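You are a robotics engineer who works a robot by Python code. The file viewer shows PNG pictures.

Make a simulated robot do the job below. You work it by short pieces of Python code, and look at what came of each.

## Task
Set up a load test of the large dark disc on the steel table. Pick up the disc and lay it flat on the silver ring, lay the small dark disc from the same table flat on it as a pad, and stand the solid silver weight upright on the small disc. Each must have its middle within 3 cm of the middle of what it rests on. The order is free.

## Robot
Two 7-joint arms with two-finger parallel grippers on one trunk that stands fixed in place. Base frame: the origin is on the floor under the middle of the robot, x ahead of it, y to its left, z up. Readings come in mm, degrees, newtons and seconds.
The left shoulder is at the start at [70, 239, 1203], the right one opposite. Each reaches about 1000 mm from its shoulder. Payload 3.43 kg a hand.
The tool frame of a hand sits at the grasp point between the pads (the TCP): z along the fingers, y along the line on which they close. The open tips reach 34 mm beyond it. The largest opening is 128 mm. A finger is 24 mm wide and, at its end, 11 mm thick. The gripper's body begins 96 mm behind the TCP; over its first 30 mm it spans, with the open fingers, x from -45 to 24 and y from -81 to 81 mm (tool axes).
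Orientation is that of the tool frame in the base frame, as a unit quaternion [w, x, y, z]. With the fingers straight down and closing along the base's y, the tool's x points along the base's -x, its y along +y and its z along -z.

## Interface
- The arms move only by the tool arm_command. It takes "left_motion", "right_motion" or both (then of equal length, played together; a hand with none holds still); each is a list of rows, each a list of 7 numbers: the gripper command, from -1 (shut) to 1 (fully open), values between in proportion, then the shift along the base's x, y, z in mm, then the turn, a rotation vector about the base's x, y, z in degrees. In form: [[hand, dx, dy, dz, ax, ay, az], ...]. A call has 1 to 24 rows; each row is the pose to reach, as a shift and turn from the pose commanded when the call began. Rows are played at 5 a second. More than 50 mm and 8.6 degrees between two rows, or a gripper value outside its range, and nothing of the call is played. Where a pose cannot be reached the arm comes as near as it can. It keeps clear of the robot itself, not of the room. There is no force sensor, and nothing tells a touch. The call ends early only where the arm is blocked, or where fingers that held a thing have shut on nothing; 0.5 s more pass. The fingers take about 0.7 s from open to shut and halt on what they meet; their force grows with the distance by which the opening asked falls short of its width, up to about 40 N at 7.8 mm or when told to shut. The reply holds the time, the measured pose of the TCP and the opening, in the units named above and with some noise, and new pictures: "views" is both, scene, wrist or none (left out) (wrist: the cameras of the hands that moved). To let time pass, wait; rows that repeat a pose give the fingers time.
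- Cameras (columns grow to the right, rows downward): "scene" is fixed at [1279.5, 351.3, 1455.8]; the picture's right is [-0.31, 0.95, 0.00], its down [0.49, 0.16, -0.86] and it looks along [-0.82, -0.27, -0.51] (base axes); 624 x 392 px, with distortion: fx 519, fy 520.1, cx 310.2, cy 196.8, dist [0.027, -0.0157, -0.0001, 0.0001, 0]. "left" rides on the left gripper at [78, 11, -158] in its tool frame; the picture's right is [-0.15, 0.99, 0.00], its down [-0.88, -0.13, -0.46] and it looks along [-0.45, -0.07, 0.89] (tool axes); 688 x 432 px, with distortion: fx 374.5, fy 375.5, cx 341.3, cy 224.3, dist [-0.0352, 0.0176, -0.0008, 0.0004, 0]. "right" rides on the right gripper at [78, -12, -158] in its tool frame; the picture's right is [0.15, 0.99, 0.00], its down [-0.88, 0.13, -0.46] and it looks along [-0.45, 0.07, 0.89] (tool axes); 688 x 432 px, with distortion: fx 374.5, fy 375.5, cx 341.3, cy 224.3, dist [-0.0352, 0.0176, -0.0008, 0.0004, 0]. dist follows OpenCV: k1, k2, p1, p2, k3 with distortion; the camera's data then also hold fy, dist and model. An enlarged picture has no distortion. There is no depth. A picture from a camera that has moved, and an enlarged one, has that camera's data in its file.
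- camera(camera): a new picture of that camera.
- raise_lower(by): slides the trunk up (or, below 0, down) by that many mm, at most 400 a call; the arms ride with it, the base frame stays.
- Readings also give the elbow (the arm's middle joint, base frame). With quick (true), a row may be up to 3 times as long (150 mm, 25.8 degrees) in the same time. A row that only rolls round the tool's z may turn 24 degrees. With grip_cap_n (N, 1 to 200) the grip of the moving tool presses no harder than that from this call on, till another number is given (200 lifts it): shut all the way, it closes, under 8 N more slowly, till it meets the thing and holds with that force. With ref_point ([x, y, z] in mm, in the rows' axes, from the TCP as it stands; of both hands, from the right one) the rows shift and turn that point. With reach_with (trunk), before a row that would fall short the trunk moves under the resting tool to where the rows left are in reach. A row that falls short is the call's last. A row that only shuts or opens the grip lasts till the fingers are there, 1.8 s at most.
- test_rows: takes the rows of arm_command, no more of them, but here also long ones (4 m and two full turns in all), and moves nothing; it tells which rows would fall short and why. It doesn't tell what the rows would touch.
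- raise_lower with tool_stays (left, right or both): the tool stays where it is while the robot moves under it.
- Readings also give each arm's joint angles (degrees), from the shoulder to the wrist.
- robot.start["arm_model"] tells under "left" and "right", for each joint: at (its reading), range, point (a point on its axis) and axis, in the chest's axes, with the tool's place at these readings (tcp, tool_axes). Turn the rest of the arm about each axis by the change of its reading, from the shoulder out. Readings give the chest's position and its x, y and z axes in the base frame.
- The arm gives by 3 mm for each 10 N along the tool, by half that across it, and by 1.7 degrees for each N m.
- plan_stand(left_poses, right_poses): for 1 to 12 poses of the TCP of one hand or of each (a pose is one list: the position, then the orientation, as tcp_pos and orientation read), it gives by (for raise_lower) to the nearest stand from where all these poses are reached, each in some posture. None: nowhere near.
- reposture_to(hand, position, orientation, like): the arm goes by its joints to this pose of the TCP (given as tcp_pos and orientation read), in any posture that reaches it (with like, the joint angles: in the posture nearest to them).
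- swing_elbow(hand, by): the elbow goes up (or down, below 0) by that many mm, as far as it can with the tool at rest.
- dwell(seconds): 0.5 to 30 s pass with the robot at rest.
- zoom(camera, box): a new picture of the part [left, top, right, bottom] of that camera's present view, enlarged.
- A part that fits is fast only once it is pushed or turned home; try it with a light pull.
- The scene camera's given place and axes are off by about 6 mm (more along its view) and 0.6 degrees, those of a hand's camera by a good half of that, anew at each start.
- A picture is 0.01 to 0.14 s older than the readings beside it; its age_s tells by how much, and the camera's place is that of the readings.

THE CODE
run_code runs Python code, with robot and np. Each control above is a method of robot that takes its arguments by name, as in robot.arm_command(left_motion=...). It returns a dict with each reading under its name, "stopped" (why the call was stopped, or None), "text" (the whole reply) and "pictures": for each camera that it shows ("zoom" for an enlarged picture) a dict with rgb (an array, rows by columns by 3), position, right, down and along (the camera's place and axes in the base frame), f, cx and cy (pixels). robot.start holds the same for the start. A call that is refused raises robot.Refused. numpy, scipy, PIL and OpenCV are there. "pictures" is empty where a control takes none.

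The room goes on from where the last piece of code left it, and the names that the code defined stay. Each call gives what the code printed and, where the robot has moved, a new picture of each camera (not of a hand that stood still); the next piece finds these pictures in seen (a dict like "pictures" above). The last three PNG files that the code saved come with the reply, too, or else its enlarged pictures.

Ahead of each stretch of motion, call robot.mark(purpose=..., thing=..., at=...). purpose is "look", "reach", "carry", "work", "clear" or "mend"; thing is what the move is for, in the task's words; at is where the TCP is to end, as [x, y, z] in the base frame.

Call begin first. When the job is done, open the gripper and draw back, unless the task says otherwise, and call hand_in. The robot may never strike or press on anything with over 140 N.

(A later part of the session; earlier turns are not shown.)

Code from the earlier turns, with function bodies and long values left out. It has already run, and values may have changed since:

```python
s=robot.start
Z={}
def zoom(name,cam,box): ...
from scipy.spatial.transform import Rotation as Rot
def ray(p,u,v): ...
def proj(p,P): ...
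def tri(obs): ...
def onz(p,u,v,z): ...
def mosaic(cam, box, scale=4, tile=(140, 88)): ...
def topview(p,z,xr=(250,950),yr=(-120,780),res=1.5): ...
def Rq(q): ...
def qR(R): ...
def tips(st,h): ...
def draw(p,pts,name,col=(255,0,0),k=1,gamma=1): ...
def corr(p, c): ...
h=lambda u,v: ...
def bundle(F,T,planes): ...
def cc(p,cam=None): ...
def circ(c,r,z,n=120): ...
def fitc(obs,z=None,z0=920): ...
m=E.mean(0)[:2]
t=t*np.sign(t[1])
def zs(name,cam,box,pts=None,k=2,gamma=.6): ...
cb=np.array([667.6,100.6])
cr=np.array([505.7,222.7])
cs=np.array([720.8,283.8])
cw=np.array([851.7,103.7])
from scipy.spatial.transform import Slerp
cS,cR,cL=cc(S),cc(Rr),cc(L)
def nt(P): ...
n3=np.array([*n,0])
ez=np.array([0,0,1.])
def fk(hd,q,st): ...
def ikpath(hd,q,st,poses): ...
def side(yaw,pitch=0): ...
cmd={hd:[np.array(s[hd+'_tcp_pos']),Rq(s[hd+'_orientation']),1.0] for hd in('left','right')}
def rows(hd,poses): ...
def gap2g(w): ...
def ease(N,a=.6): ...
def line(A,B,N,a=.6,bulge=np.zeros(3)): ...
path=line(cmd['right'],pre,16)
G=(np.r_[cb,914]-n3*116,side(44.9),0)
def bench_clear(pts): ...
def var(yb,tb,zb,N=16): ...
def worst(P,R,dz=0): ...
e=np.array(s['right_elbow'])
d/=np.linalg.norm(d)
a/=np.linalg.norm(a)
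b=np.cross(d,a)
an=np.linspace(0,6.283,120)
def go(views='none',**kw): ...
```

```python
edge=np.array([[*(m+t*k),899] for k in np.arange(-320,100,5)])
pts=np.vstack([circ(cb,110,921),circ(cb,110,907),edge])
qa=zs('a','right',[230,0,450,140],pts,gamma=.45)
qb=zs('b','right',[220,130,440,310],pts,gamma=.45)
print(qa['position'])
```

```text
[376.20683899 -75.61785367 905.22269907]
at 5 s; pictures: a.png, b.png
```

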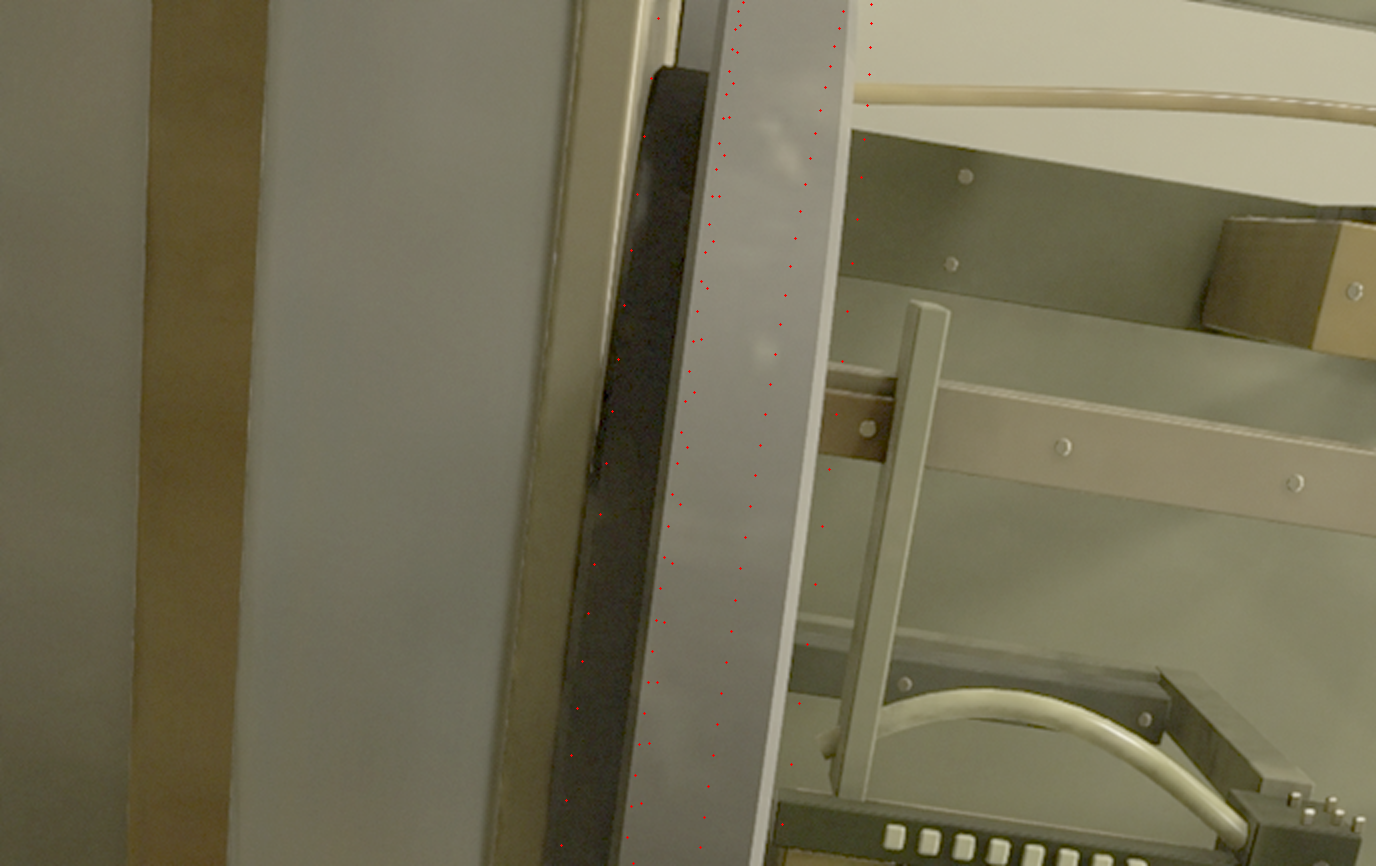

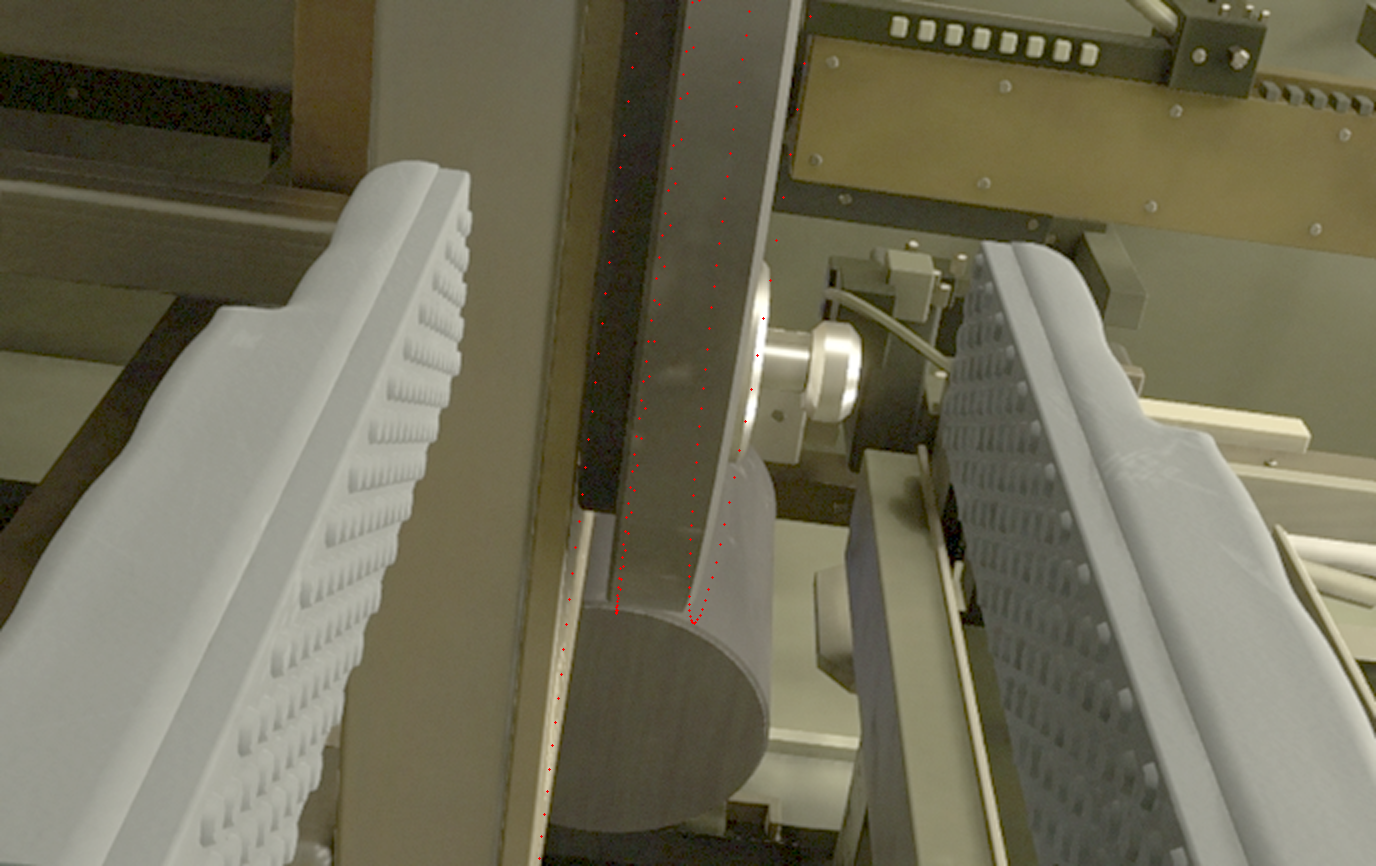

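```python
def lat(p,u,v,c):
    o,d=ray(p,*h(u,v));k=((c-o[:2])@d[:2])/(d[:2]@d[:2]);P=o+k*d
    return round(float((d[0]*(P-np.r_[c,0])[1]-d[1]*(P-np.r_[c,0])[0])/np.linalg.norm(d[:2])),1),round(P[2],1)
print('foot',lat(qa,685,68,cb),lat(qb,598,511,cb),'rim',lat(qb,645,604,cb))
print('knob',lat(qb,838,322,cw),lat(qb,830,422,cw),'top',lat(qb,862,375,cw),'under',lat(qb,808,370,cw),'body top',lat(qb,765,360,cw),lat(qb,762,262,cw),lat(qb,738,460,cw))
def cylz(p,u,v,c,r):
    o,d=ray(p,*h(u,v));w=o[:2]-c;A=d[:2]@d[:2];B=w@d[:2];k=(-B-np.sqrt(B*B-A*(w@w-r*r)))/A;return (o+k*d).round(1)
print(cylz(qb,657,190,cb,109),cylz(qb,774,200,cb,109),cylz(qa,668,400,cb,109),cylz(qa,824,400,cb,109),cylz(qa,548,850,cb,79))
```

```text
foot (95.3, np.float64(901.2)) (-92.2, np.float64(901.5)) rim (-107.7, np.float64(912.0))
knob (15.6, np.float64(959.8)) (-12.8, np.float64(961.3)) top (1.6, np.float64(968.6)) under (1.0, np.float64(953.2)) body top (2.2, np.float64(940.7)) (29.4, np.float64(936.1)) (-26.8, np.float64(936.7))
[587.7  26.5 904.8] [587.1  27.1 920. ] [560.   82.9 904.6] [559.7  85.5 919.8] [602.1  56.4 897.7]
at 5 s; pictures: none, as the robot has not moved
```

```python
G=(np.r_[cb,908.5]-n3*113.7,side(45.1),gap2g(44))
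pp=line(cmd['right'],G,5,a=.8)
r2=go(right=pp+[G,(G[0],G[1],-1)])
print(nt(np.array(r2['right_tcp_pos'])))
```

```text
right err [-1.9 -0.9  3. ] [-0.06 -0.15 -0.18]
None
time_s: 6.7
left_tcp_pos: [497.4, 340.9, 1156.2]
left_orientation: [-0.001, 0.0, 1.0, -0.001]
left_finger_gap: 128.3
left_joint angles: [95.9, 58.0, -65.4, 114.4, 106.3, -115.2, 60.8]
left_elbow: [318.8, 588.4, 1238.8]
right_tcp_pos: [585.1, 19.5, 911.5]
right_orientation: [0.272, 0.27, 0.653, 0.653]
right_finger_gap: 21.7
right_joint angles: [10.6, 18.0, -34.3, 117.3, -151.7, 24.3, -95.1]
right_elbow: [172.9, -353.8, 802.3]
right joints allow a turn about the tool's z of: [110.0, -90.0]
trunk travel left (down, up): [-683.0, 257.0]
chest position: [3.7, 0.5, 1202.6]
chest axes: [[1.0, 0.0, -0.0027], [0.0, 1.0, -0.0011], [0.0027, 0.0011, 1.0]]
[[ -38. -145.  912.]]
at 7 s; pictures: scene, right
```

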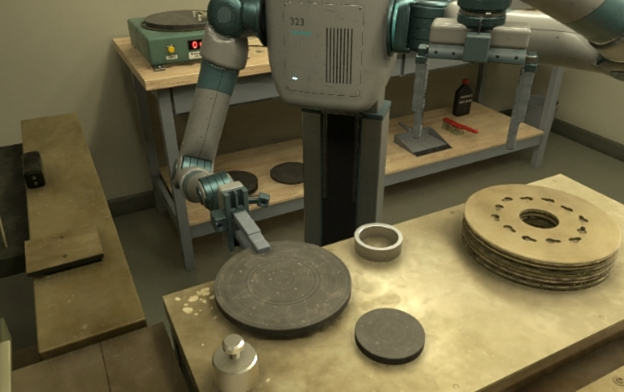

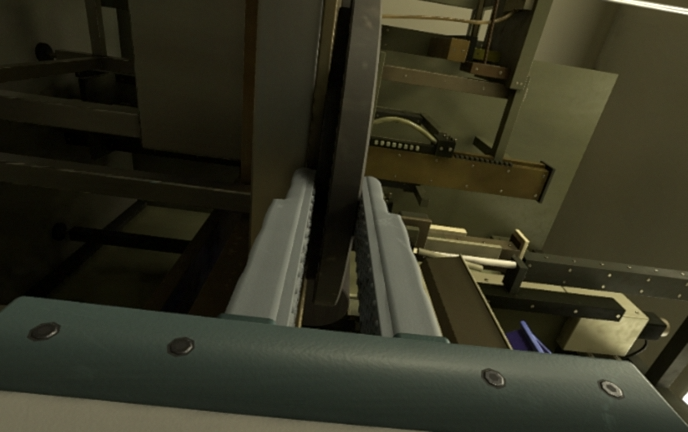

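```python
p=robot.zoom(camera='right',box=[240,130,440,320])['pictures']['zoom'];p['cam']='right';Z['g0']=p;draw(cc(p),np.vstack([circ(cb,110,921),circ(cb,110,906),circ(cb,93.5,899)]),'g0',k=2,gamma=.45)
Rp=side(62)
robot.mark(purpose='carry',thing='large dark disc',at=[float(x) for x in np.r_[cr,936]-Rp.apply([0,0,116])])
U=(G[0]+ez*45,G[1],-1)
r3=go(right=line(cmd['right'],U,7,a=.9))
zs('g1','right',[240,130,440,320],gamma=.45);
```

```text
right err [ 0.4  0.3 -1.3] [-0.79  0.85  0.  ]
None
time_s: 9.1
left_tcp_pos: [498.5, 341.4, 1155.5]
left_orientation: [-0.002, -0.001, 1.0, -0.001]
left_finger_gap: 128.3
left_joint angles: [96.0, 58.1, -65.4, 114.6, 106.4, -115.2, 60.9]
left_elbow: [318.6, 586.2, 1242.5]
right_tcp_pos: [587.4, 20.7, 952.2]
right_orientation: [0.267, 0.273, 0.66, 0.647]
right_finger_gap: 21.9
right_joint angles: [11.6, 14.9, -30.0, 122.5, -149.9, 34.5, -96.4]
right_elbow: [179.9, -334.5, 799.4]
right joints allow a turn about the tool's z of: [80.0, -90.0]
trunk travel left (down, up): [-683.0, 257.0]
chest position: [4.6, 1.1, 1202.4]
chest axes: [[1.0, 0.0, -0.0044], [0.0, 1.0, -0.0012], [0.0044, 0.0012, 1.0]]
at 9 s; pictures: scene, right, g0.png, g1.png
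```

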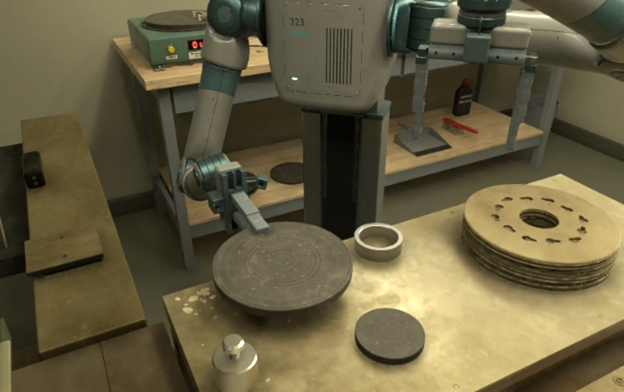

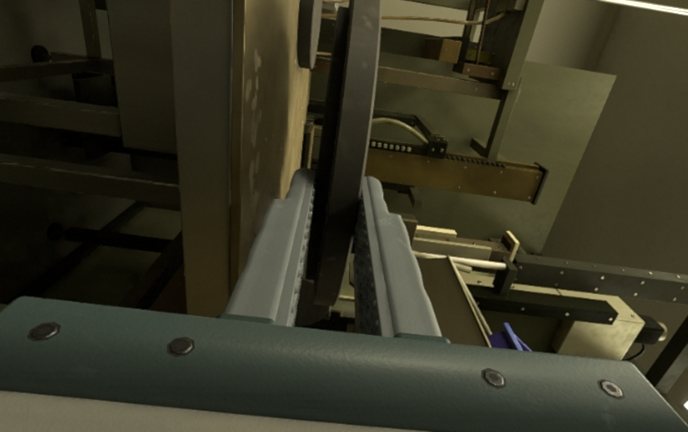

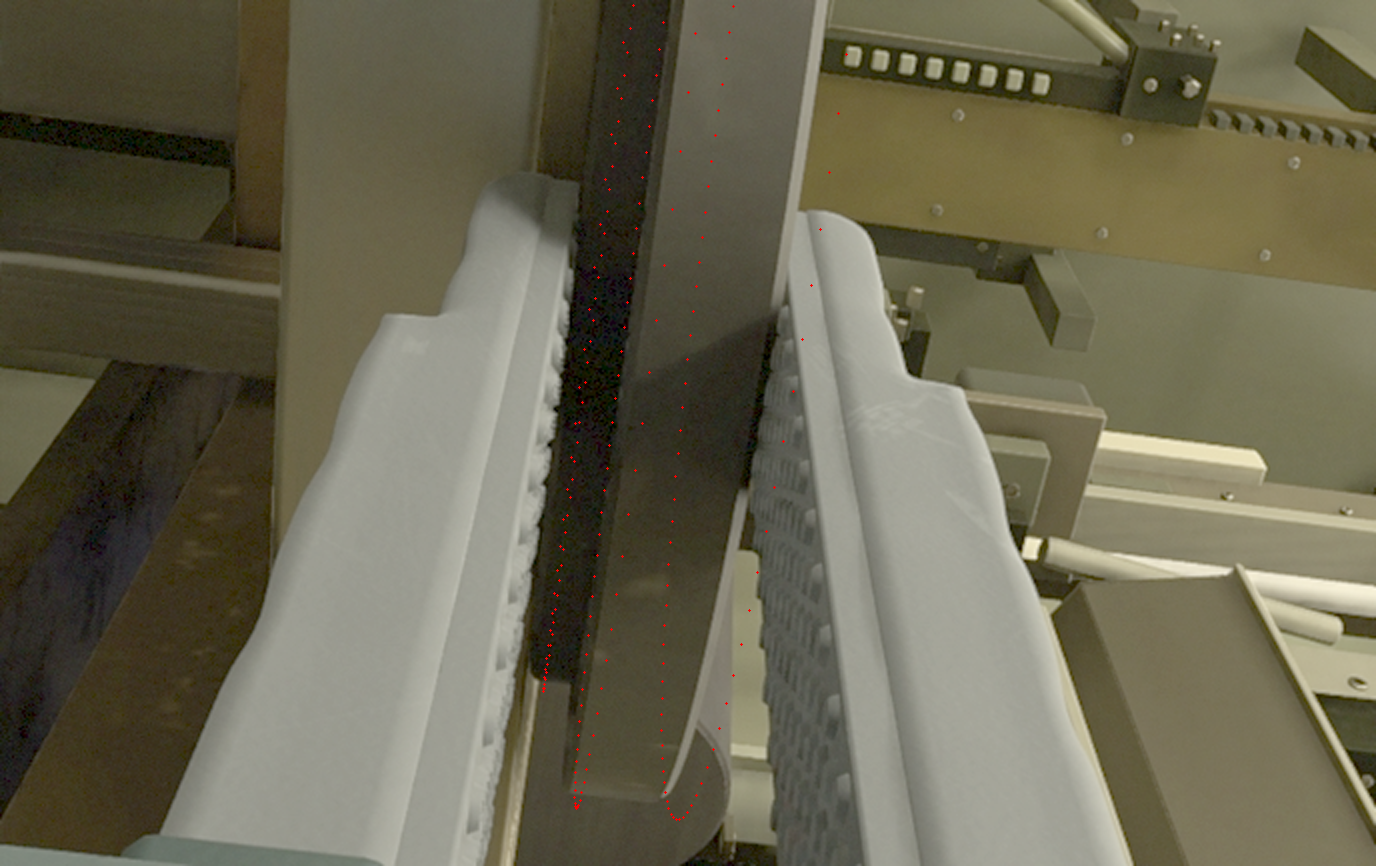

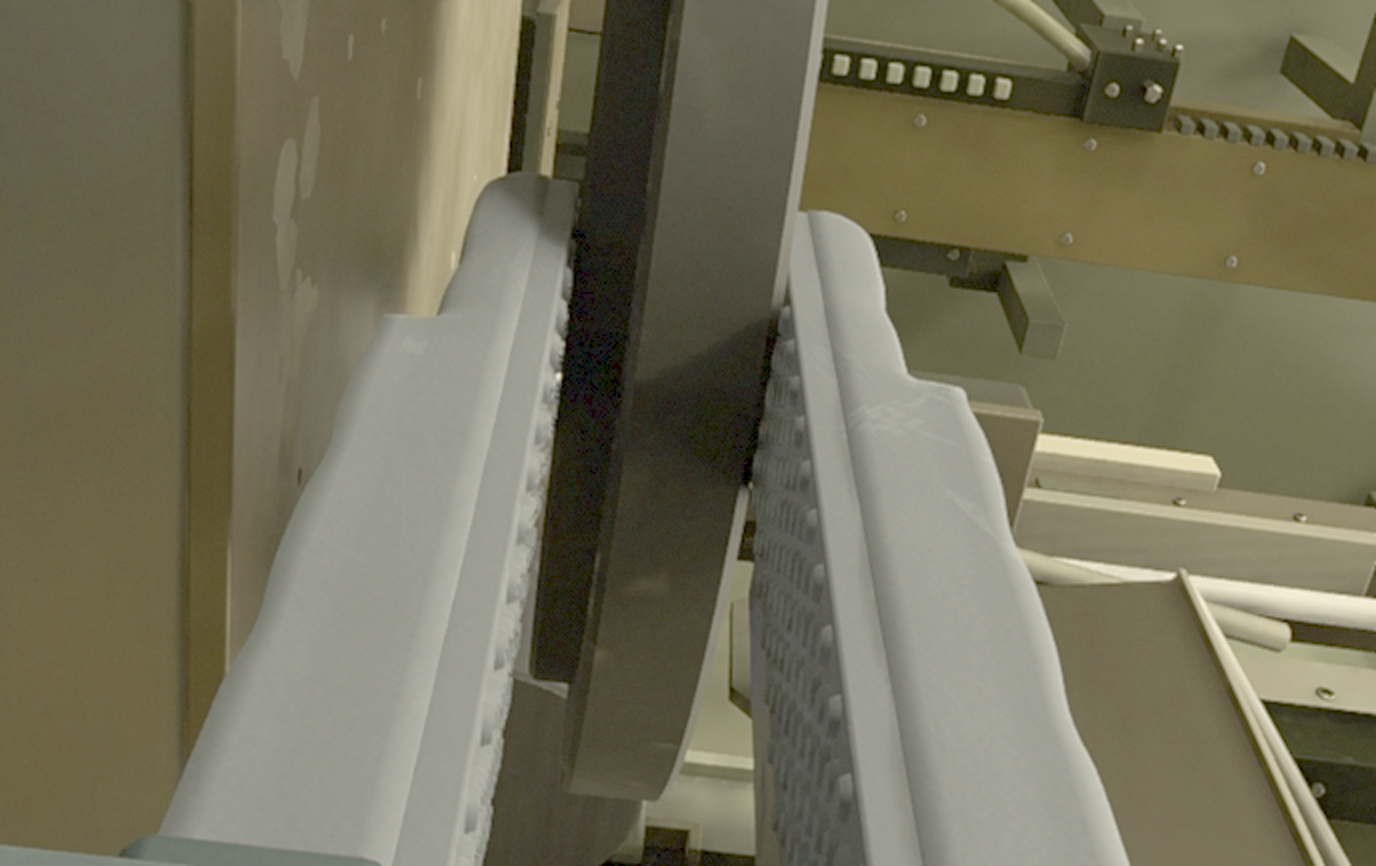

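```python
off=Rq(r2['right_orientation']).inv().apply(np.r_[cb,911.5]-np.array(r2['right_tcp_pos']));print(off)
def discpose(c,z,yaw,pitch,g=-1):
    R=side(yaw,pitch);P=np.r_[c,0]-side(yaw).apply([off[0],0,off[2]]);P[2]=z;return(P,R,g)
print('tips up?',side(45,2).apply([0,0,1]))
c0=(U[0]+side(45.1).apply([off[0],0,off[2]]))[:2]
pp=[discpose(c0+(cr-c0)*u,953.5+4*u*(1-u)*8,45.1+(62-45.1)*u,1.5*min(1,u*3)) for u in ease(13,.9)]
pp+=[discpose(cr,z,62,pt) for z,pt in((948,1.5),(942.5,1.5),(938.5,1.3),(936,.7))]
tr=robot.test_rows(right_motion=rows('right',pp));print(tr['text'])
if 'every row' in tr['text']:
    r4=go(right=pp)
    pts=np.vstack([circ(cr,110,946),circ(cr,43,925),circ(cr,43,899)])
    zs('a','right',[200,60,440,260],pts,gamma=.45);zs('b','scene',[295,180,465,285],pts);zs('c','left',[90,20,360,260],pts)
```

```text
[ -0.83300604  -0.12761563 115.68383558]
tips up? [0.70667603 0.70667603 0.0348995 ]
every row is in reach
right err [-0.1  0.1 -0.2] [ 0.56 -0.3  -0.51]
None
time_s: 12.9
left_tcp_pos: [498.1, 341.4, 1155.6]
left_orientation: [-0.001, 0.0, 1.0, -0.001]
left_finger_gap: 128.3
left_joint angles: [96.0, 58.0, -65.4, 114.5, 106.3, -115.2, 60.9]
left_elbow: [318.6, 586.2, 1242.5]
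right_tcp_pos: [450.6, 121.0, 935.8]
right_orientation: [0.176, 0.172, 0.677, 0.693]
right_finger_gap: 21.9
right_joint angles: [7.6, 15.9, -45.2, 127.1, -146.6, 28.9, -102.5]
right_elbow: [146.8, -331.0, 790.2]
right joints allow a turn about the tool's z of: [100.0, -90.0]
trunk travel left (down, up): [-683.0, 257.0]
chest position: [3.7, 3.3, 1203.1]
chest axes: [[1.0, -0.0001, -0.0035], [0.0001, 1.0, -0.0015], [0.0035, 0.0015, 1.0]]
at 13 s; pictures: scene, right, a.png, b.png, c.png
```

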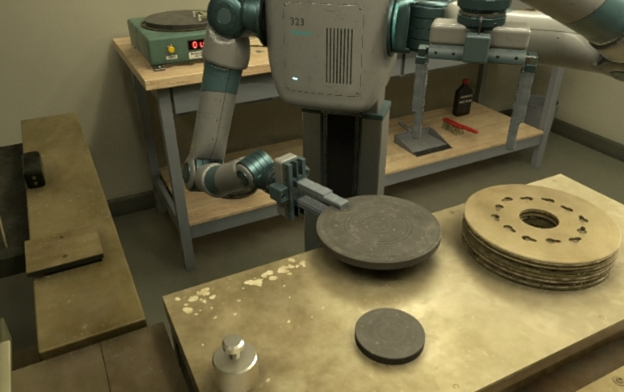

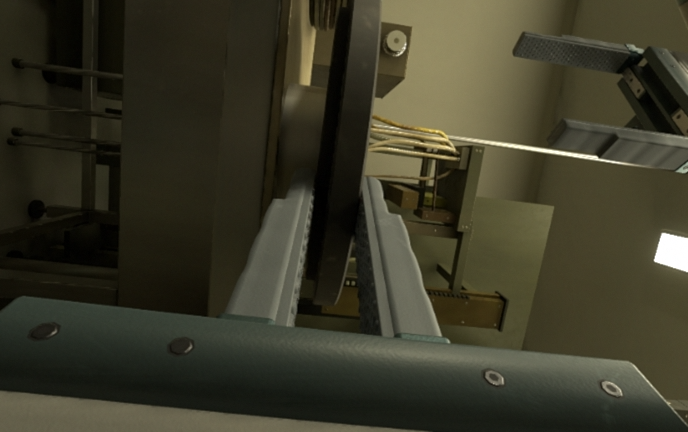

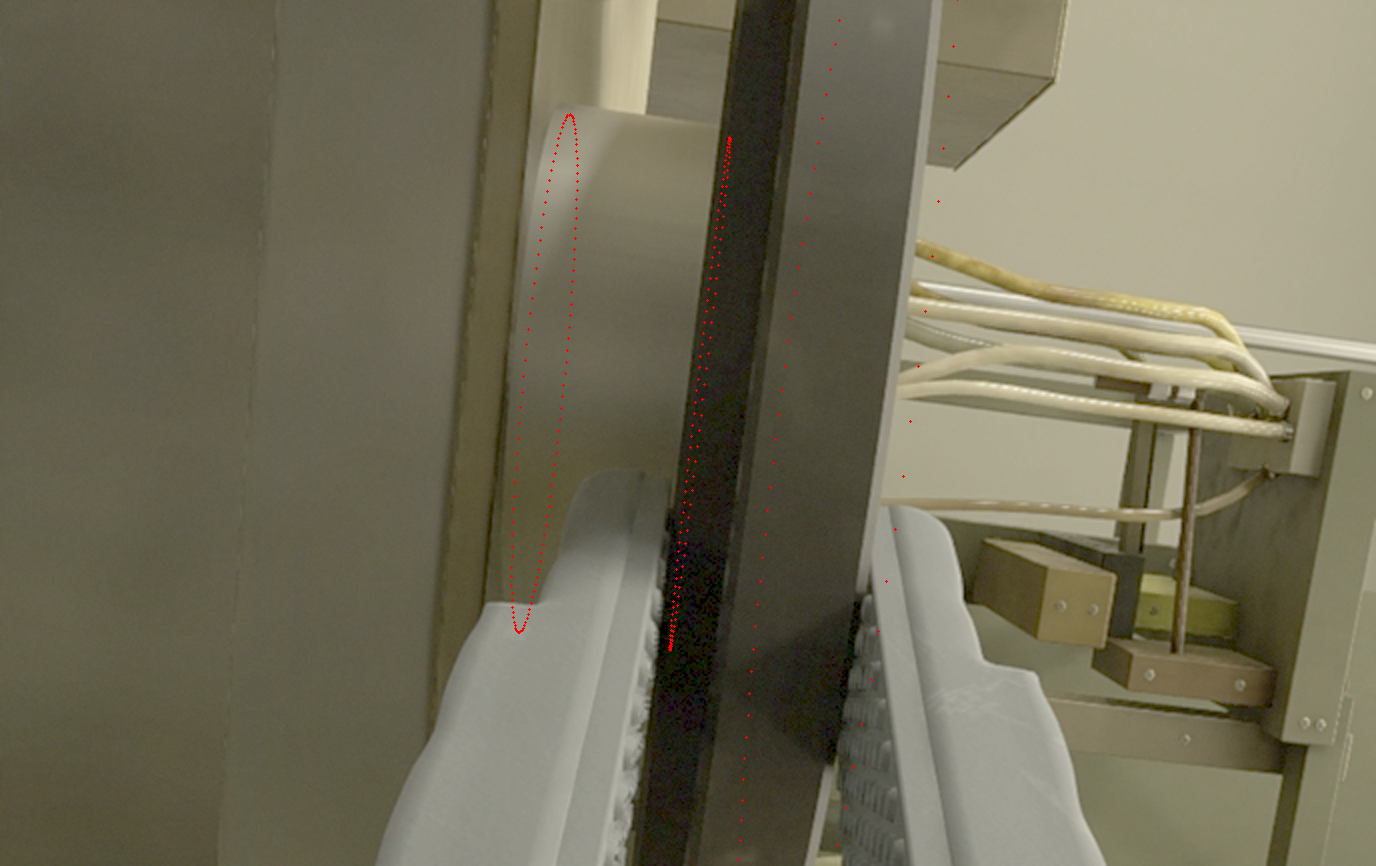

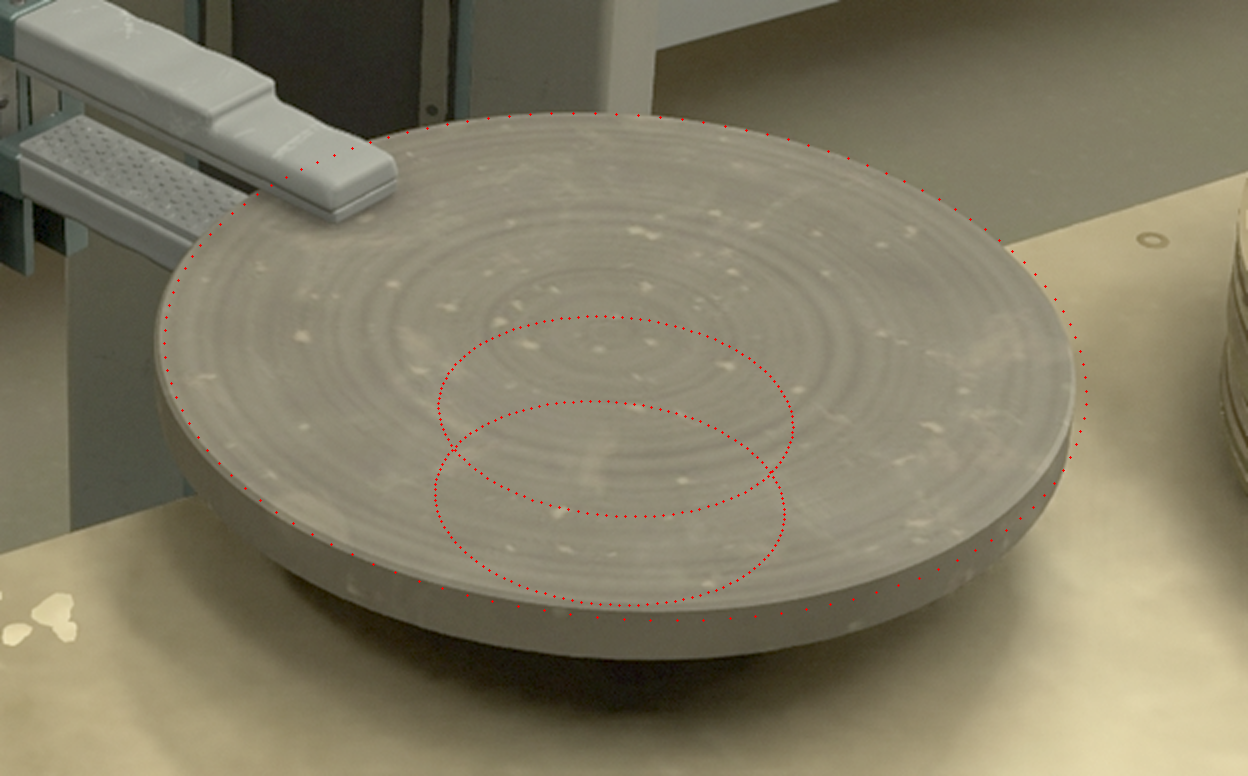

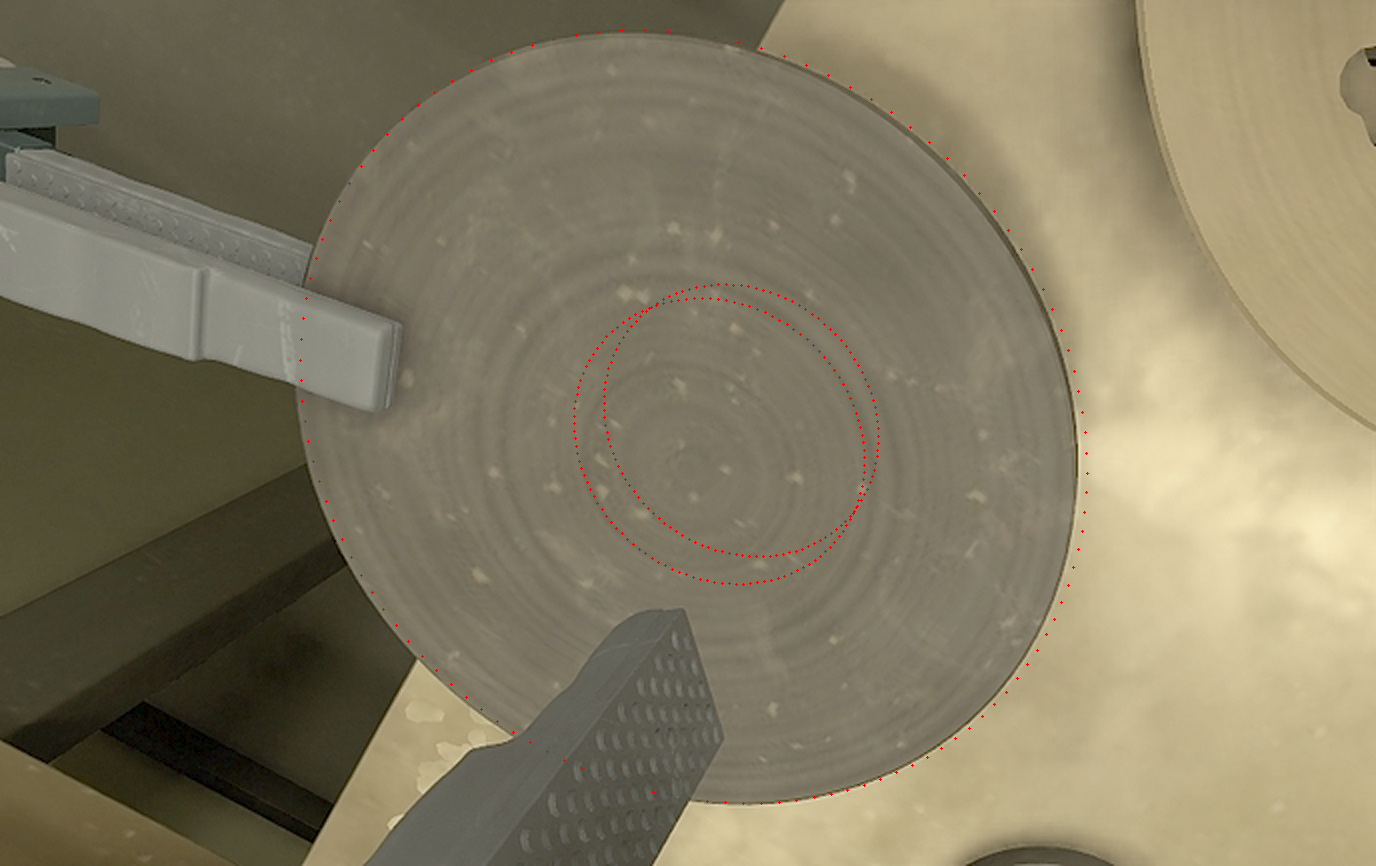

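```python
A=cmd['right'];zt=side(62).apply([0,0,1])
O1=(A[0],side(62),gap2g(34));O2=(A[0],side(62),gap2g(62))
B=(A[0]-zt*100+np.array([15,-10,0]),side(62),gap2g(80))
pp=[O1,O2]+line(O2,B,6,a=.9)
tr=robot.test_rows(right_motion=rows('right',pp));print(tr['text'])
if 'every row' in tr['text']:
    robot.mark(purpose='clear',thing='large dark disc',at=[float(x) for x in B[0]])
    r5=go(right=pp)
    zs('a','right',[200,60,440,260],pts,gamma=.45);qb=zs('b','scene',[295,180,465,285],pts[:120]);qc=zs('c','left',[90,20,360,260],pts[:120])
R0=Rot.from_matrix(np.diag([-1.,1,-1]))
def down(yaw=0,lean=0): return Rot.from_euler('z',yaw,degrees=True)*Rot.from_euler('y',-lean,degrees=True)*R0
print(down(0,20).apply([0,0,1]))
for lean in(15,20,25,30):
    seq=[(np.r_[cs,1000],down(),1),(np.r_[cs,936],down(),1),(np.r_[cs,1010],down(),1),(np.r_[cr,1010],down(),1),(np.r_[cr,983],down(),1),(np.r_[cr,1030],down(),1),(np.r_[cw,1020],down(-10,lean),1),(np.r_[cw,935],down(-10,lean),1),(np.r_[cw,1020],down(-10,lean),1),(np.r_[cr,1020],down(0,lean),1),(np.r_[cr,995],down(0,lean),1),(np.r_[cr,1110]-[30,0,0],down(0,lean),1)]
    print(lean,robot.test_rows(left_motion=rows('left',seq))['text'])
```

```text
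every row is in reach
right err [-1.  -0.8  1.9] [-0.16  0.04  0.01]
None
time_s: 15.3
left_tcp_pos: [498.0, 341.2, 1155.6]
left_orientation: [-0.001, 0.0, 1.0, -0.001]
left_finger_gap: 128.3
left_joint angles: [95.9, 58.0, -65.4, 114.3, 106.2, -115.2, 60.7]
left_elbow: [316.9, 586.4, 1244.0]
right_tcp_pos: [417.7, 21.9, 937.9]
right_orientation: [0.171, 0.171, 0.687, 0.685]
right_finger_gap: 81.2
right_joint angles: [3.5, 31.8, -41.2, 136.0, -139.2, 24.2, -101.6]
right_elbow: [117.2, -448.2, 829.8]
right joints allow a turn about the tool's z of: [200.0, -100.0]
trunk travel left (down, up): [-683.0, 257.0]
chest position: [2.9, -0.3, 1201.9]
chest axes: [[1.0, 0.0, -0.0027], [0.0, 1.0, -0.0008], [0.0027, 0.0008, 1.0]]
[ 0.34202014  0.         -0.93969262]
15 every row is in reach
20 every row is in reach
25 every row is in reach
30 left hand would fall short: row 12 (row 12: joint 4 at its end (1 is at the shoulder); short by 90.0 mm and 0.0 degrees; the last pose is in reach with the trunk moved by -50.0 mm; with reach_with the robot looks for a place from which the rows are in reach)
at 15 s; pictures: scene, right, a.png, b.png, c.png
```

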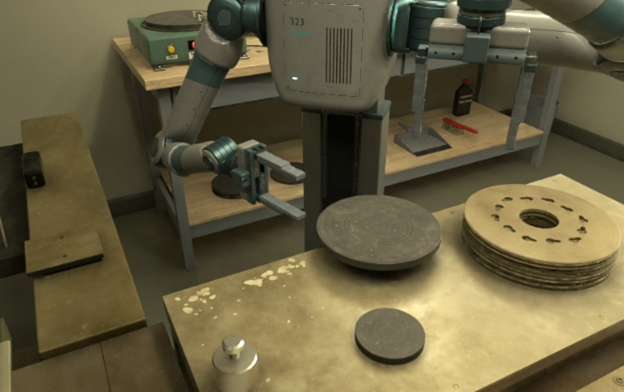

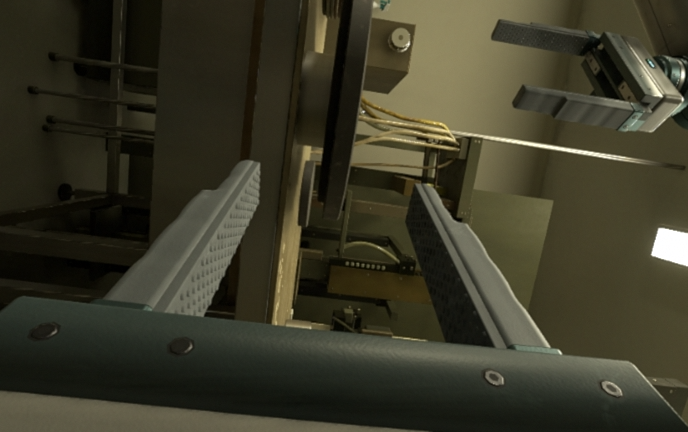

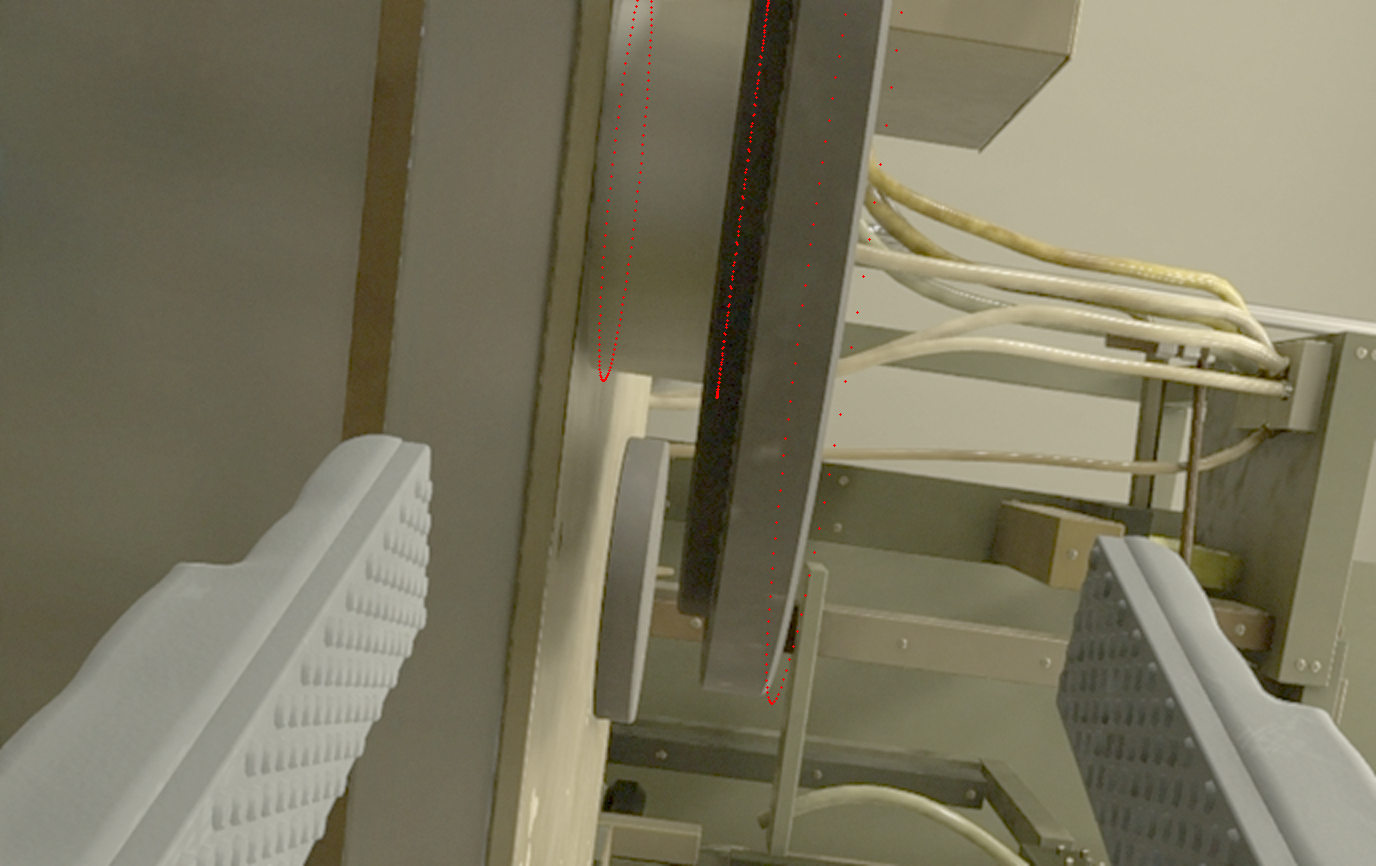

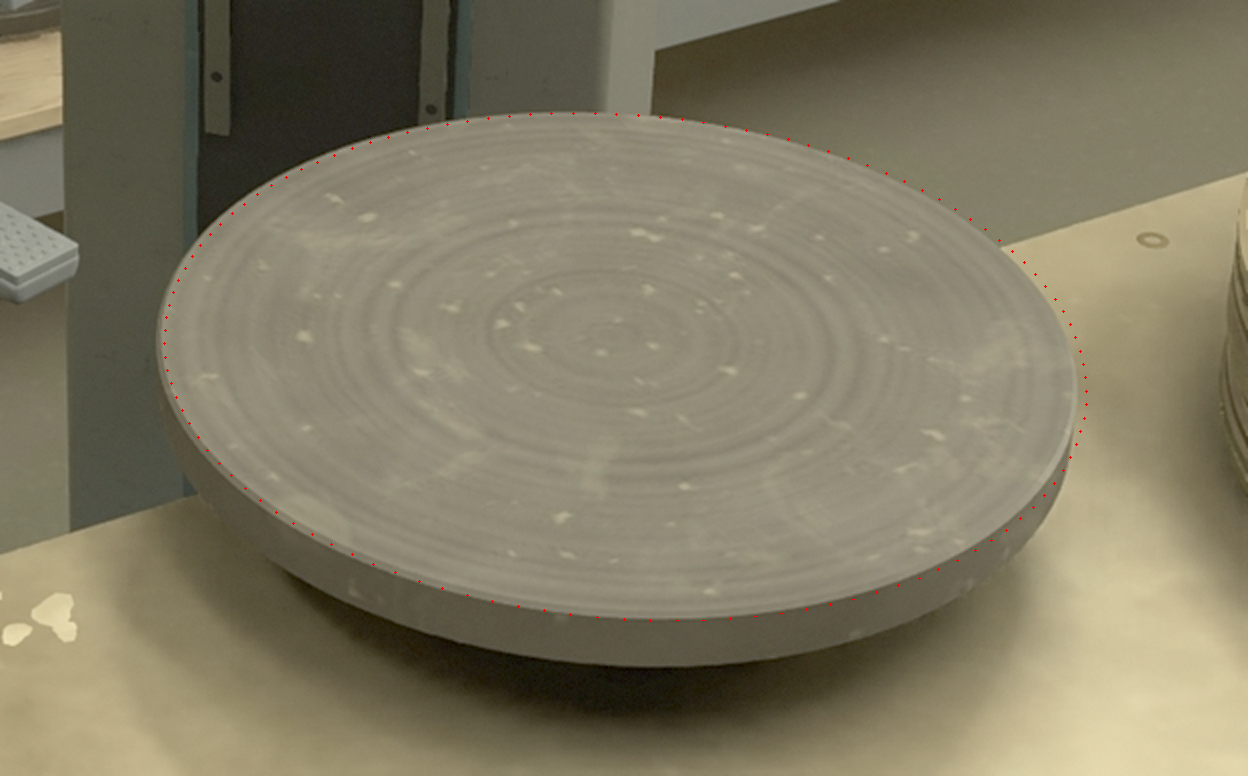

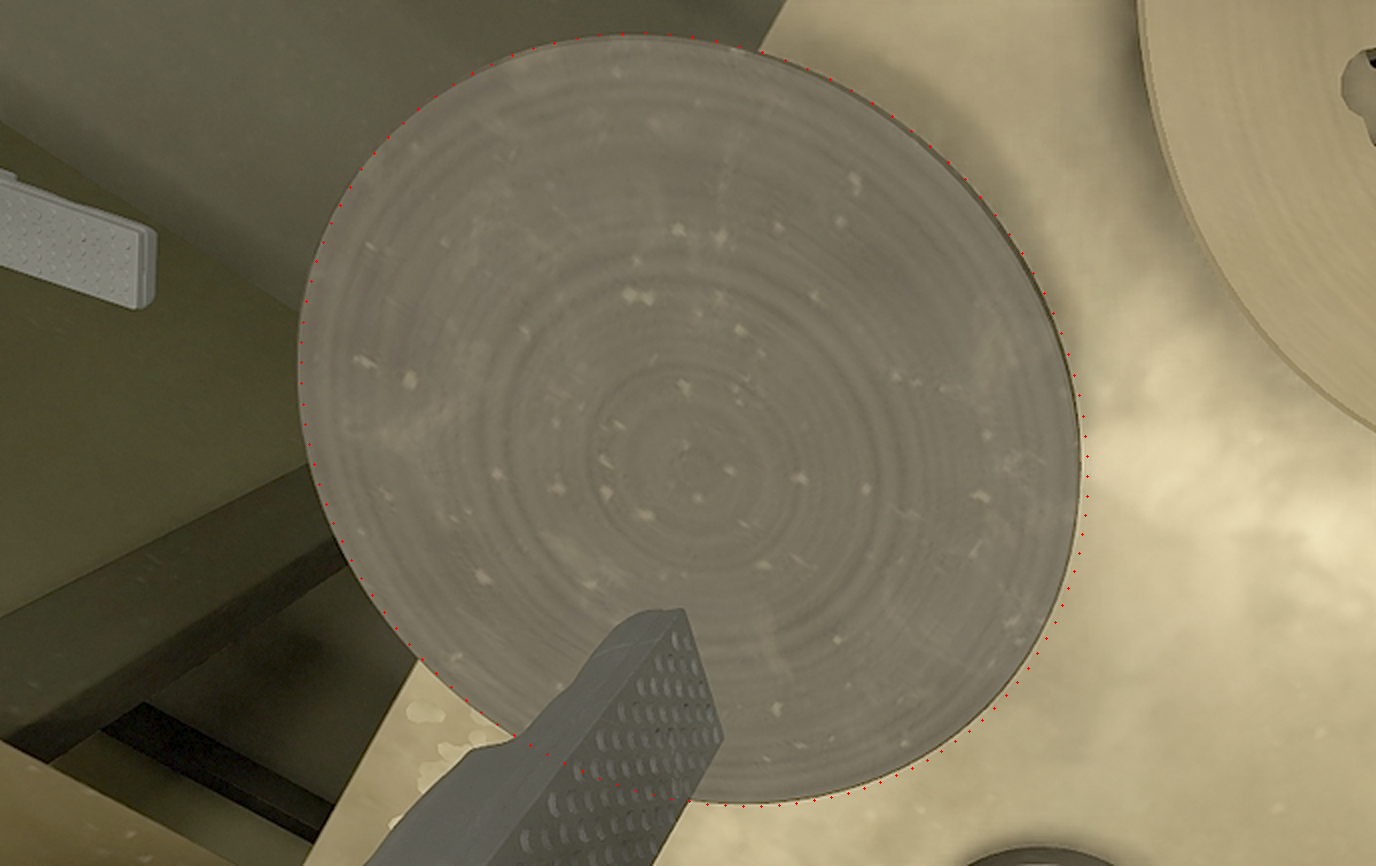

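```python
from scipy.special import comb
def bez(A,B,ctrl,N,a=.8,rw=(0,1),gw=(0,1)):
    Pc=np.array([A[0],*ctrl,B[0]],float);k=len(Pc)-1;u=np.linspace(0,1,400)
    Cv=sum(comb(k,i)*np.outer(u**i*(1-u)**(k-i),Pc[i]) for i in range(k+1))
    sl_=np.r_[0,np.cumsum(np.linalg.norm(np.diff(Cv,axis=0),axis=1))];sl_/=sl_[-1]
    sl=Slerp([0,1],Rot.concatenate([A[1],B[1]]));w=lambda e,W:float(np.clip((e-W[0])/(W[1]-W[0]),0,1))
    return [(np.array([np.interp(e,sl_,Cv[:,j]) for j in range(3)]),sl(w(e,rw)),A[2]+(B[2]-A[2])*w(e,gw)) for e in ease(N,a)]
cB=np.array([505.3,221.3])
Gs=(np.r_[cs,936],down(),1)
pp=bez(cmd['left'],Gs,[np.r_[cs,1100],np.r_[cs,1040]],13,a=.95)
print(np.array([p[0] for p in pp]).round())
robot.mark(purpose='reach',thing='small dark disc',at=[float(x) for x in Gs[0]])
r6=go(left=pp)
pts=np.vstack([circ(cs,50,912),circ(cs,50,899),tips(r6,'left')])
zs('a','left',[170,70,520,300],pts);zs('b','scene',[320,280,470,380],pts);zs('c','right',[250,130,390,250],pts);
```

```text
[[ 505.  339. 1155.]
 [ 521.  335. 1150.]
 [ 545.  329. 1143.]
 [ 575.  321. 1134.]
 [ 608.  312. 1121.]
 [ 643.  304. 1104.]
 [ 676.  295. 1082.]
 [ 701.  289. 1052.]
 [ 715.  285. 1018.]
 [ 720.  284.  986.]
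 [ 721.  284.  960.]
 [ 721.  284.  943.]
 [ 721.  284.  936.]]
left err [-0.3 -1.5  0.4] [ 0.23 -0.11 -0.  ]
None
time_s: 19.1
left_tcp_pos: [720.5, 282.3, 936.4]
left_orientation: [0.001, 0.0, 1.0, 0.002]
left_finger_gap: 128.3
left_joint angles: [86.8, 36.5, -88.5, 75.5, 87.4, -88.8, 39.0]
left_elbow: [433.8, 465.1, 1185.4]
right_tcp_pos: [416.8, 21.6, 936.8]
right_orientation: [0.172, 0.17, 0.687, 0.685]
right_finger_gap: 81.2
right_joint angles: [3.3, 31.8, -41.2, 136.2, -139.3, 24.2, -101.7]
right_elbow: [112.2, -447.4, 829.0]
left joints allow a turn about the tool's z of: [210.0, -130.0]
trunk travel left (down, up): [-683.0, 257.0]
chest position: [4.1, -0.4, 1203.1]
chest axes: [[1.0, 0.0, -0.0034], [0.0, 1.0, -0.0003], [0.0034, 0.0003, 1.0]]
at 19 s; pictures: scene, left, a.png, b.png, c.png
```

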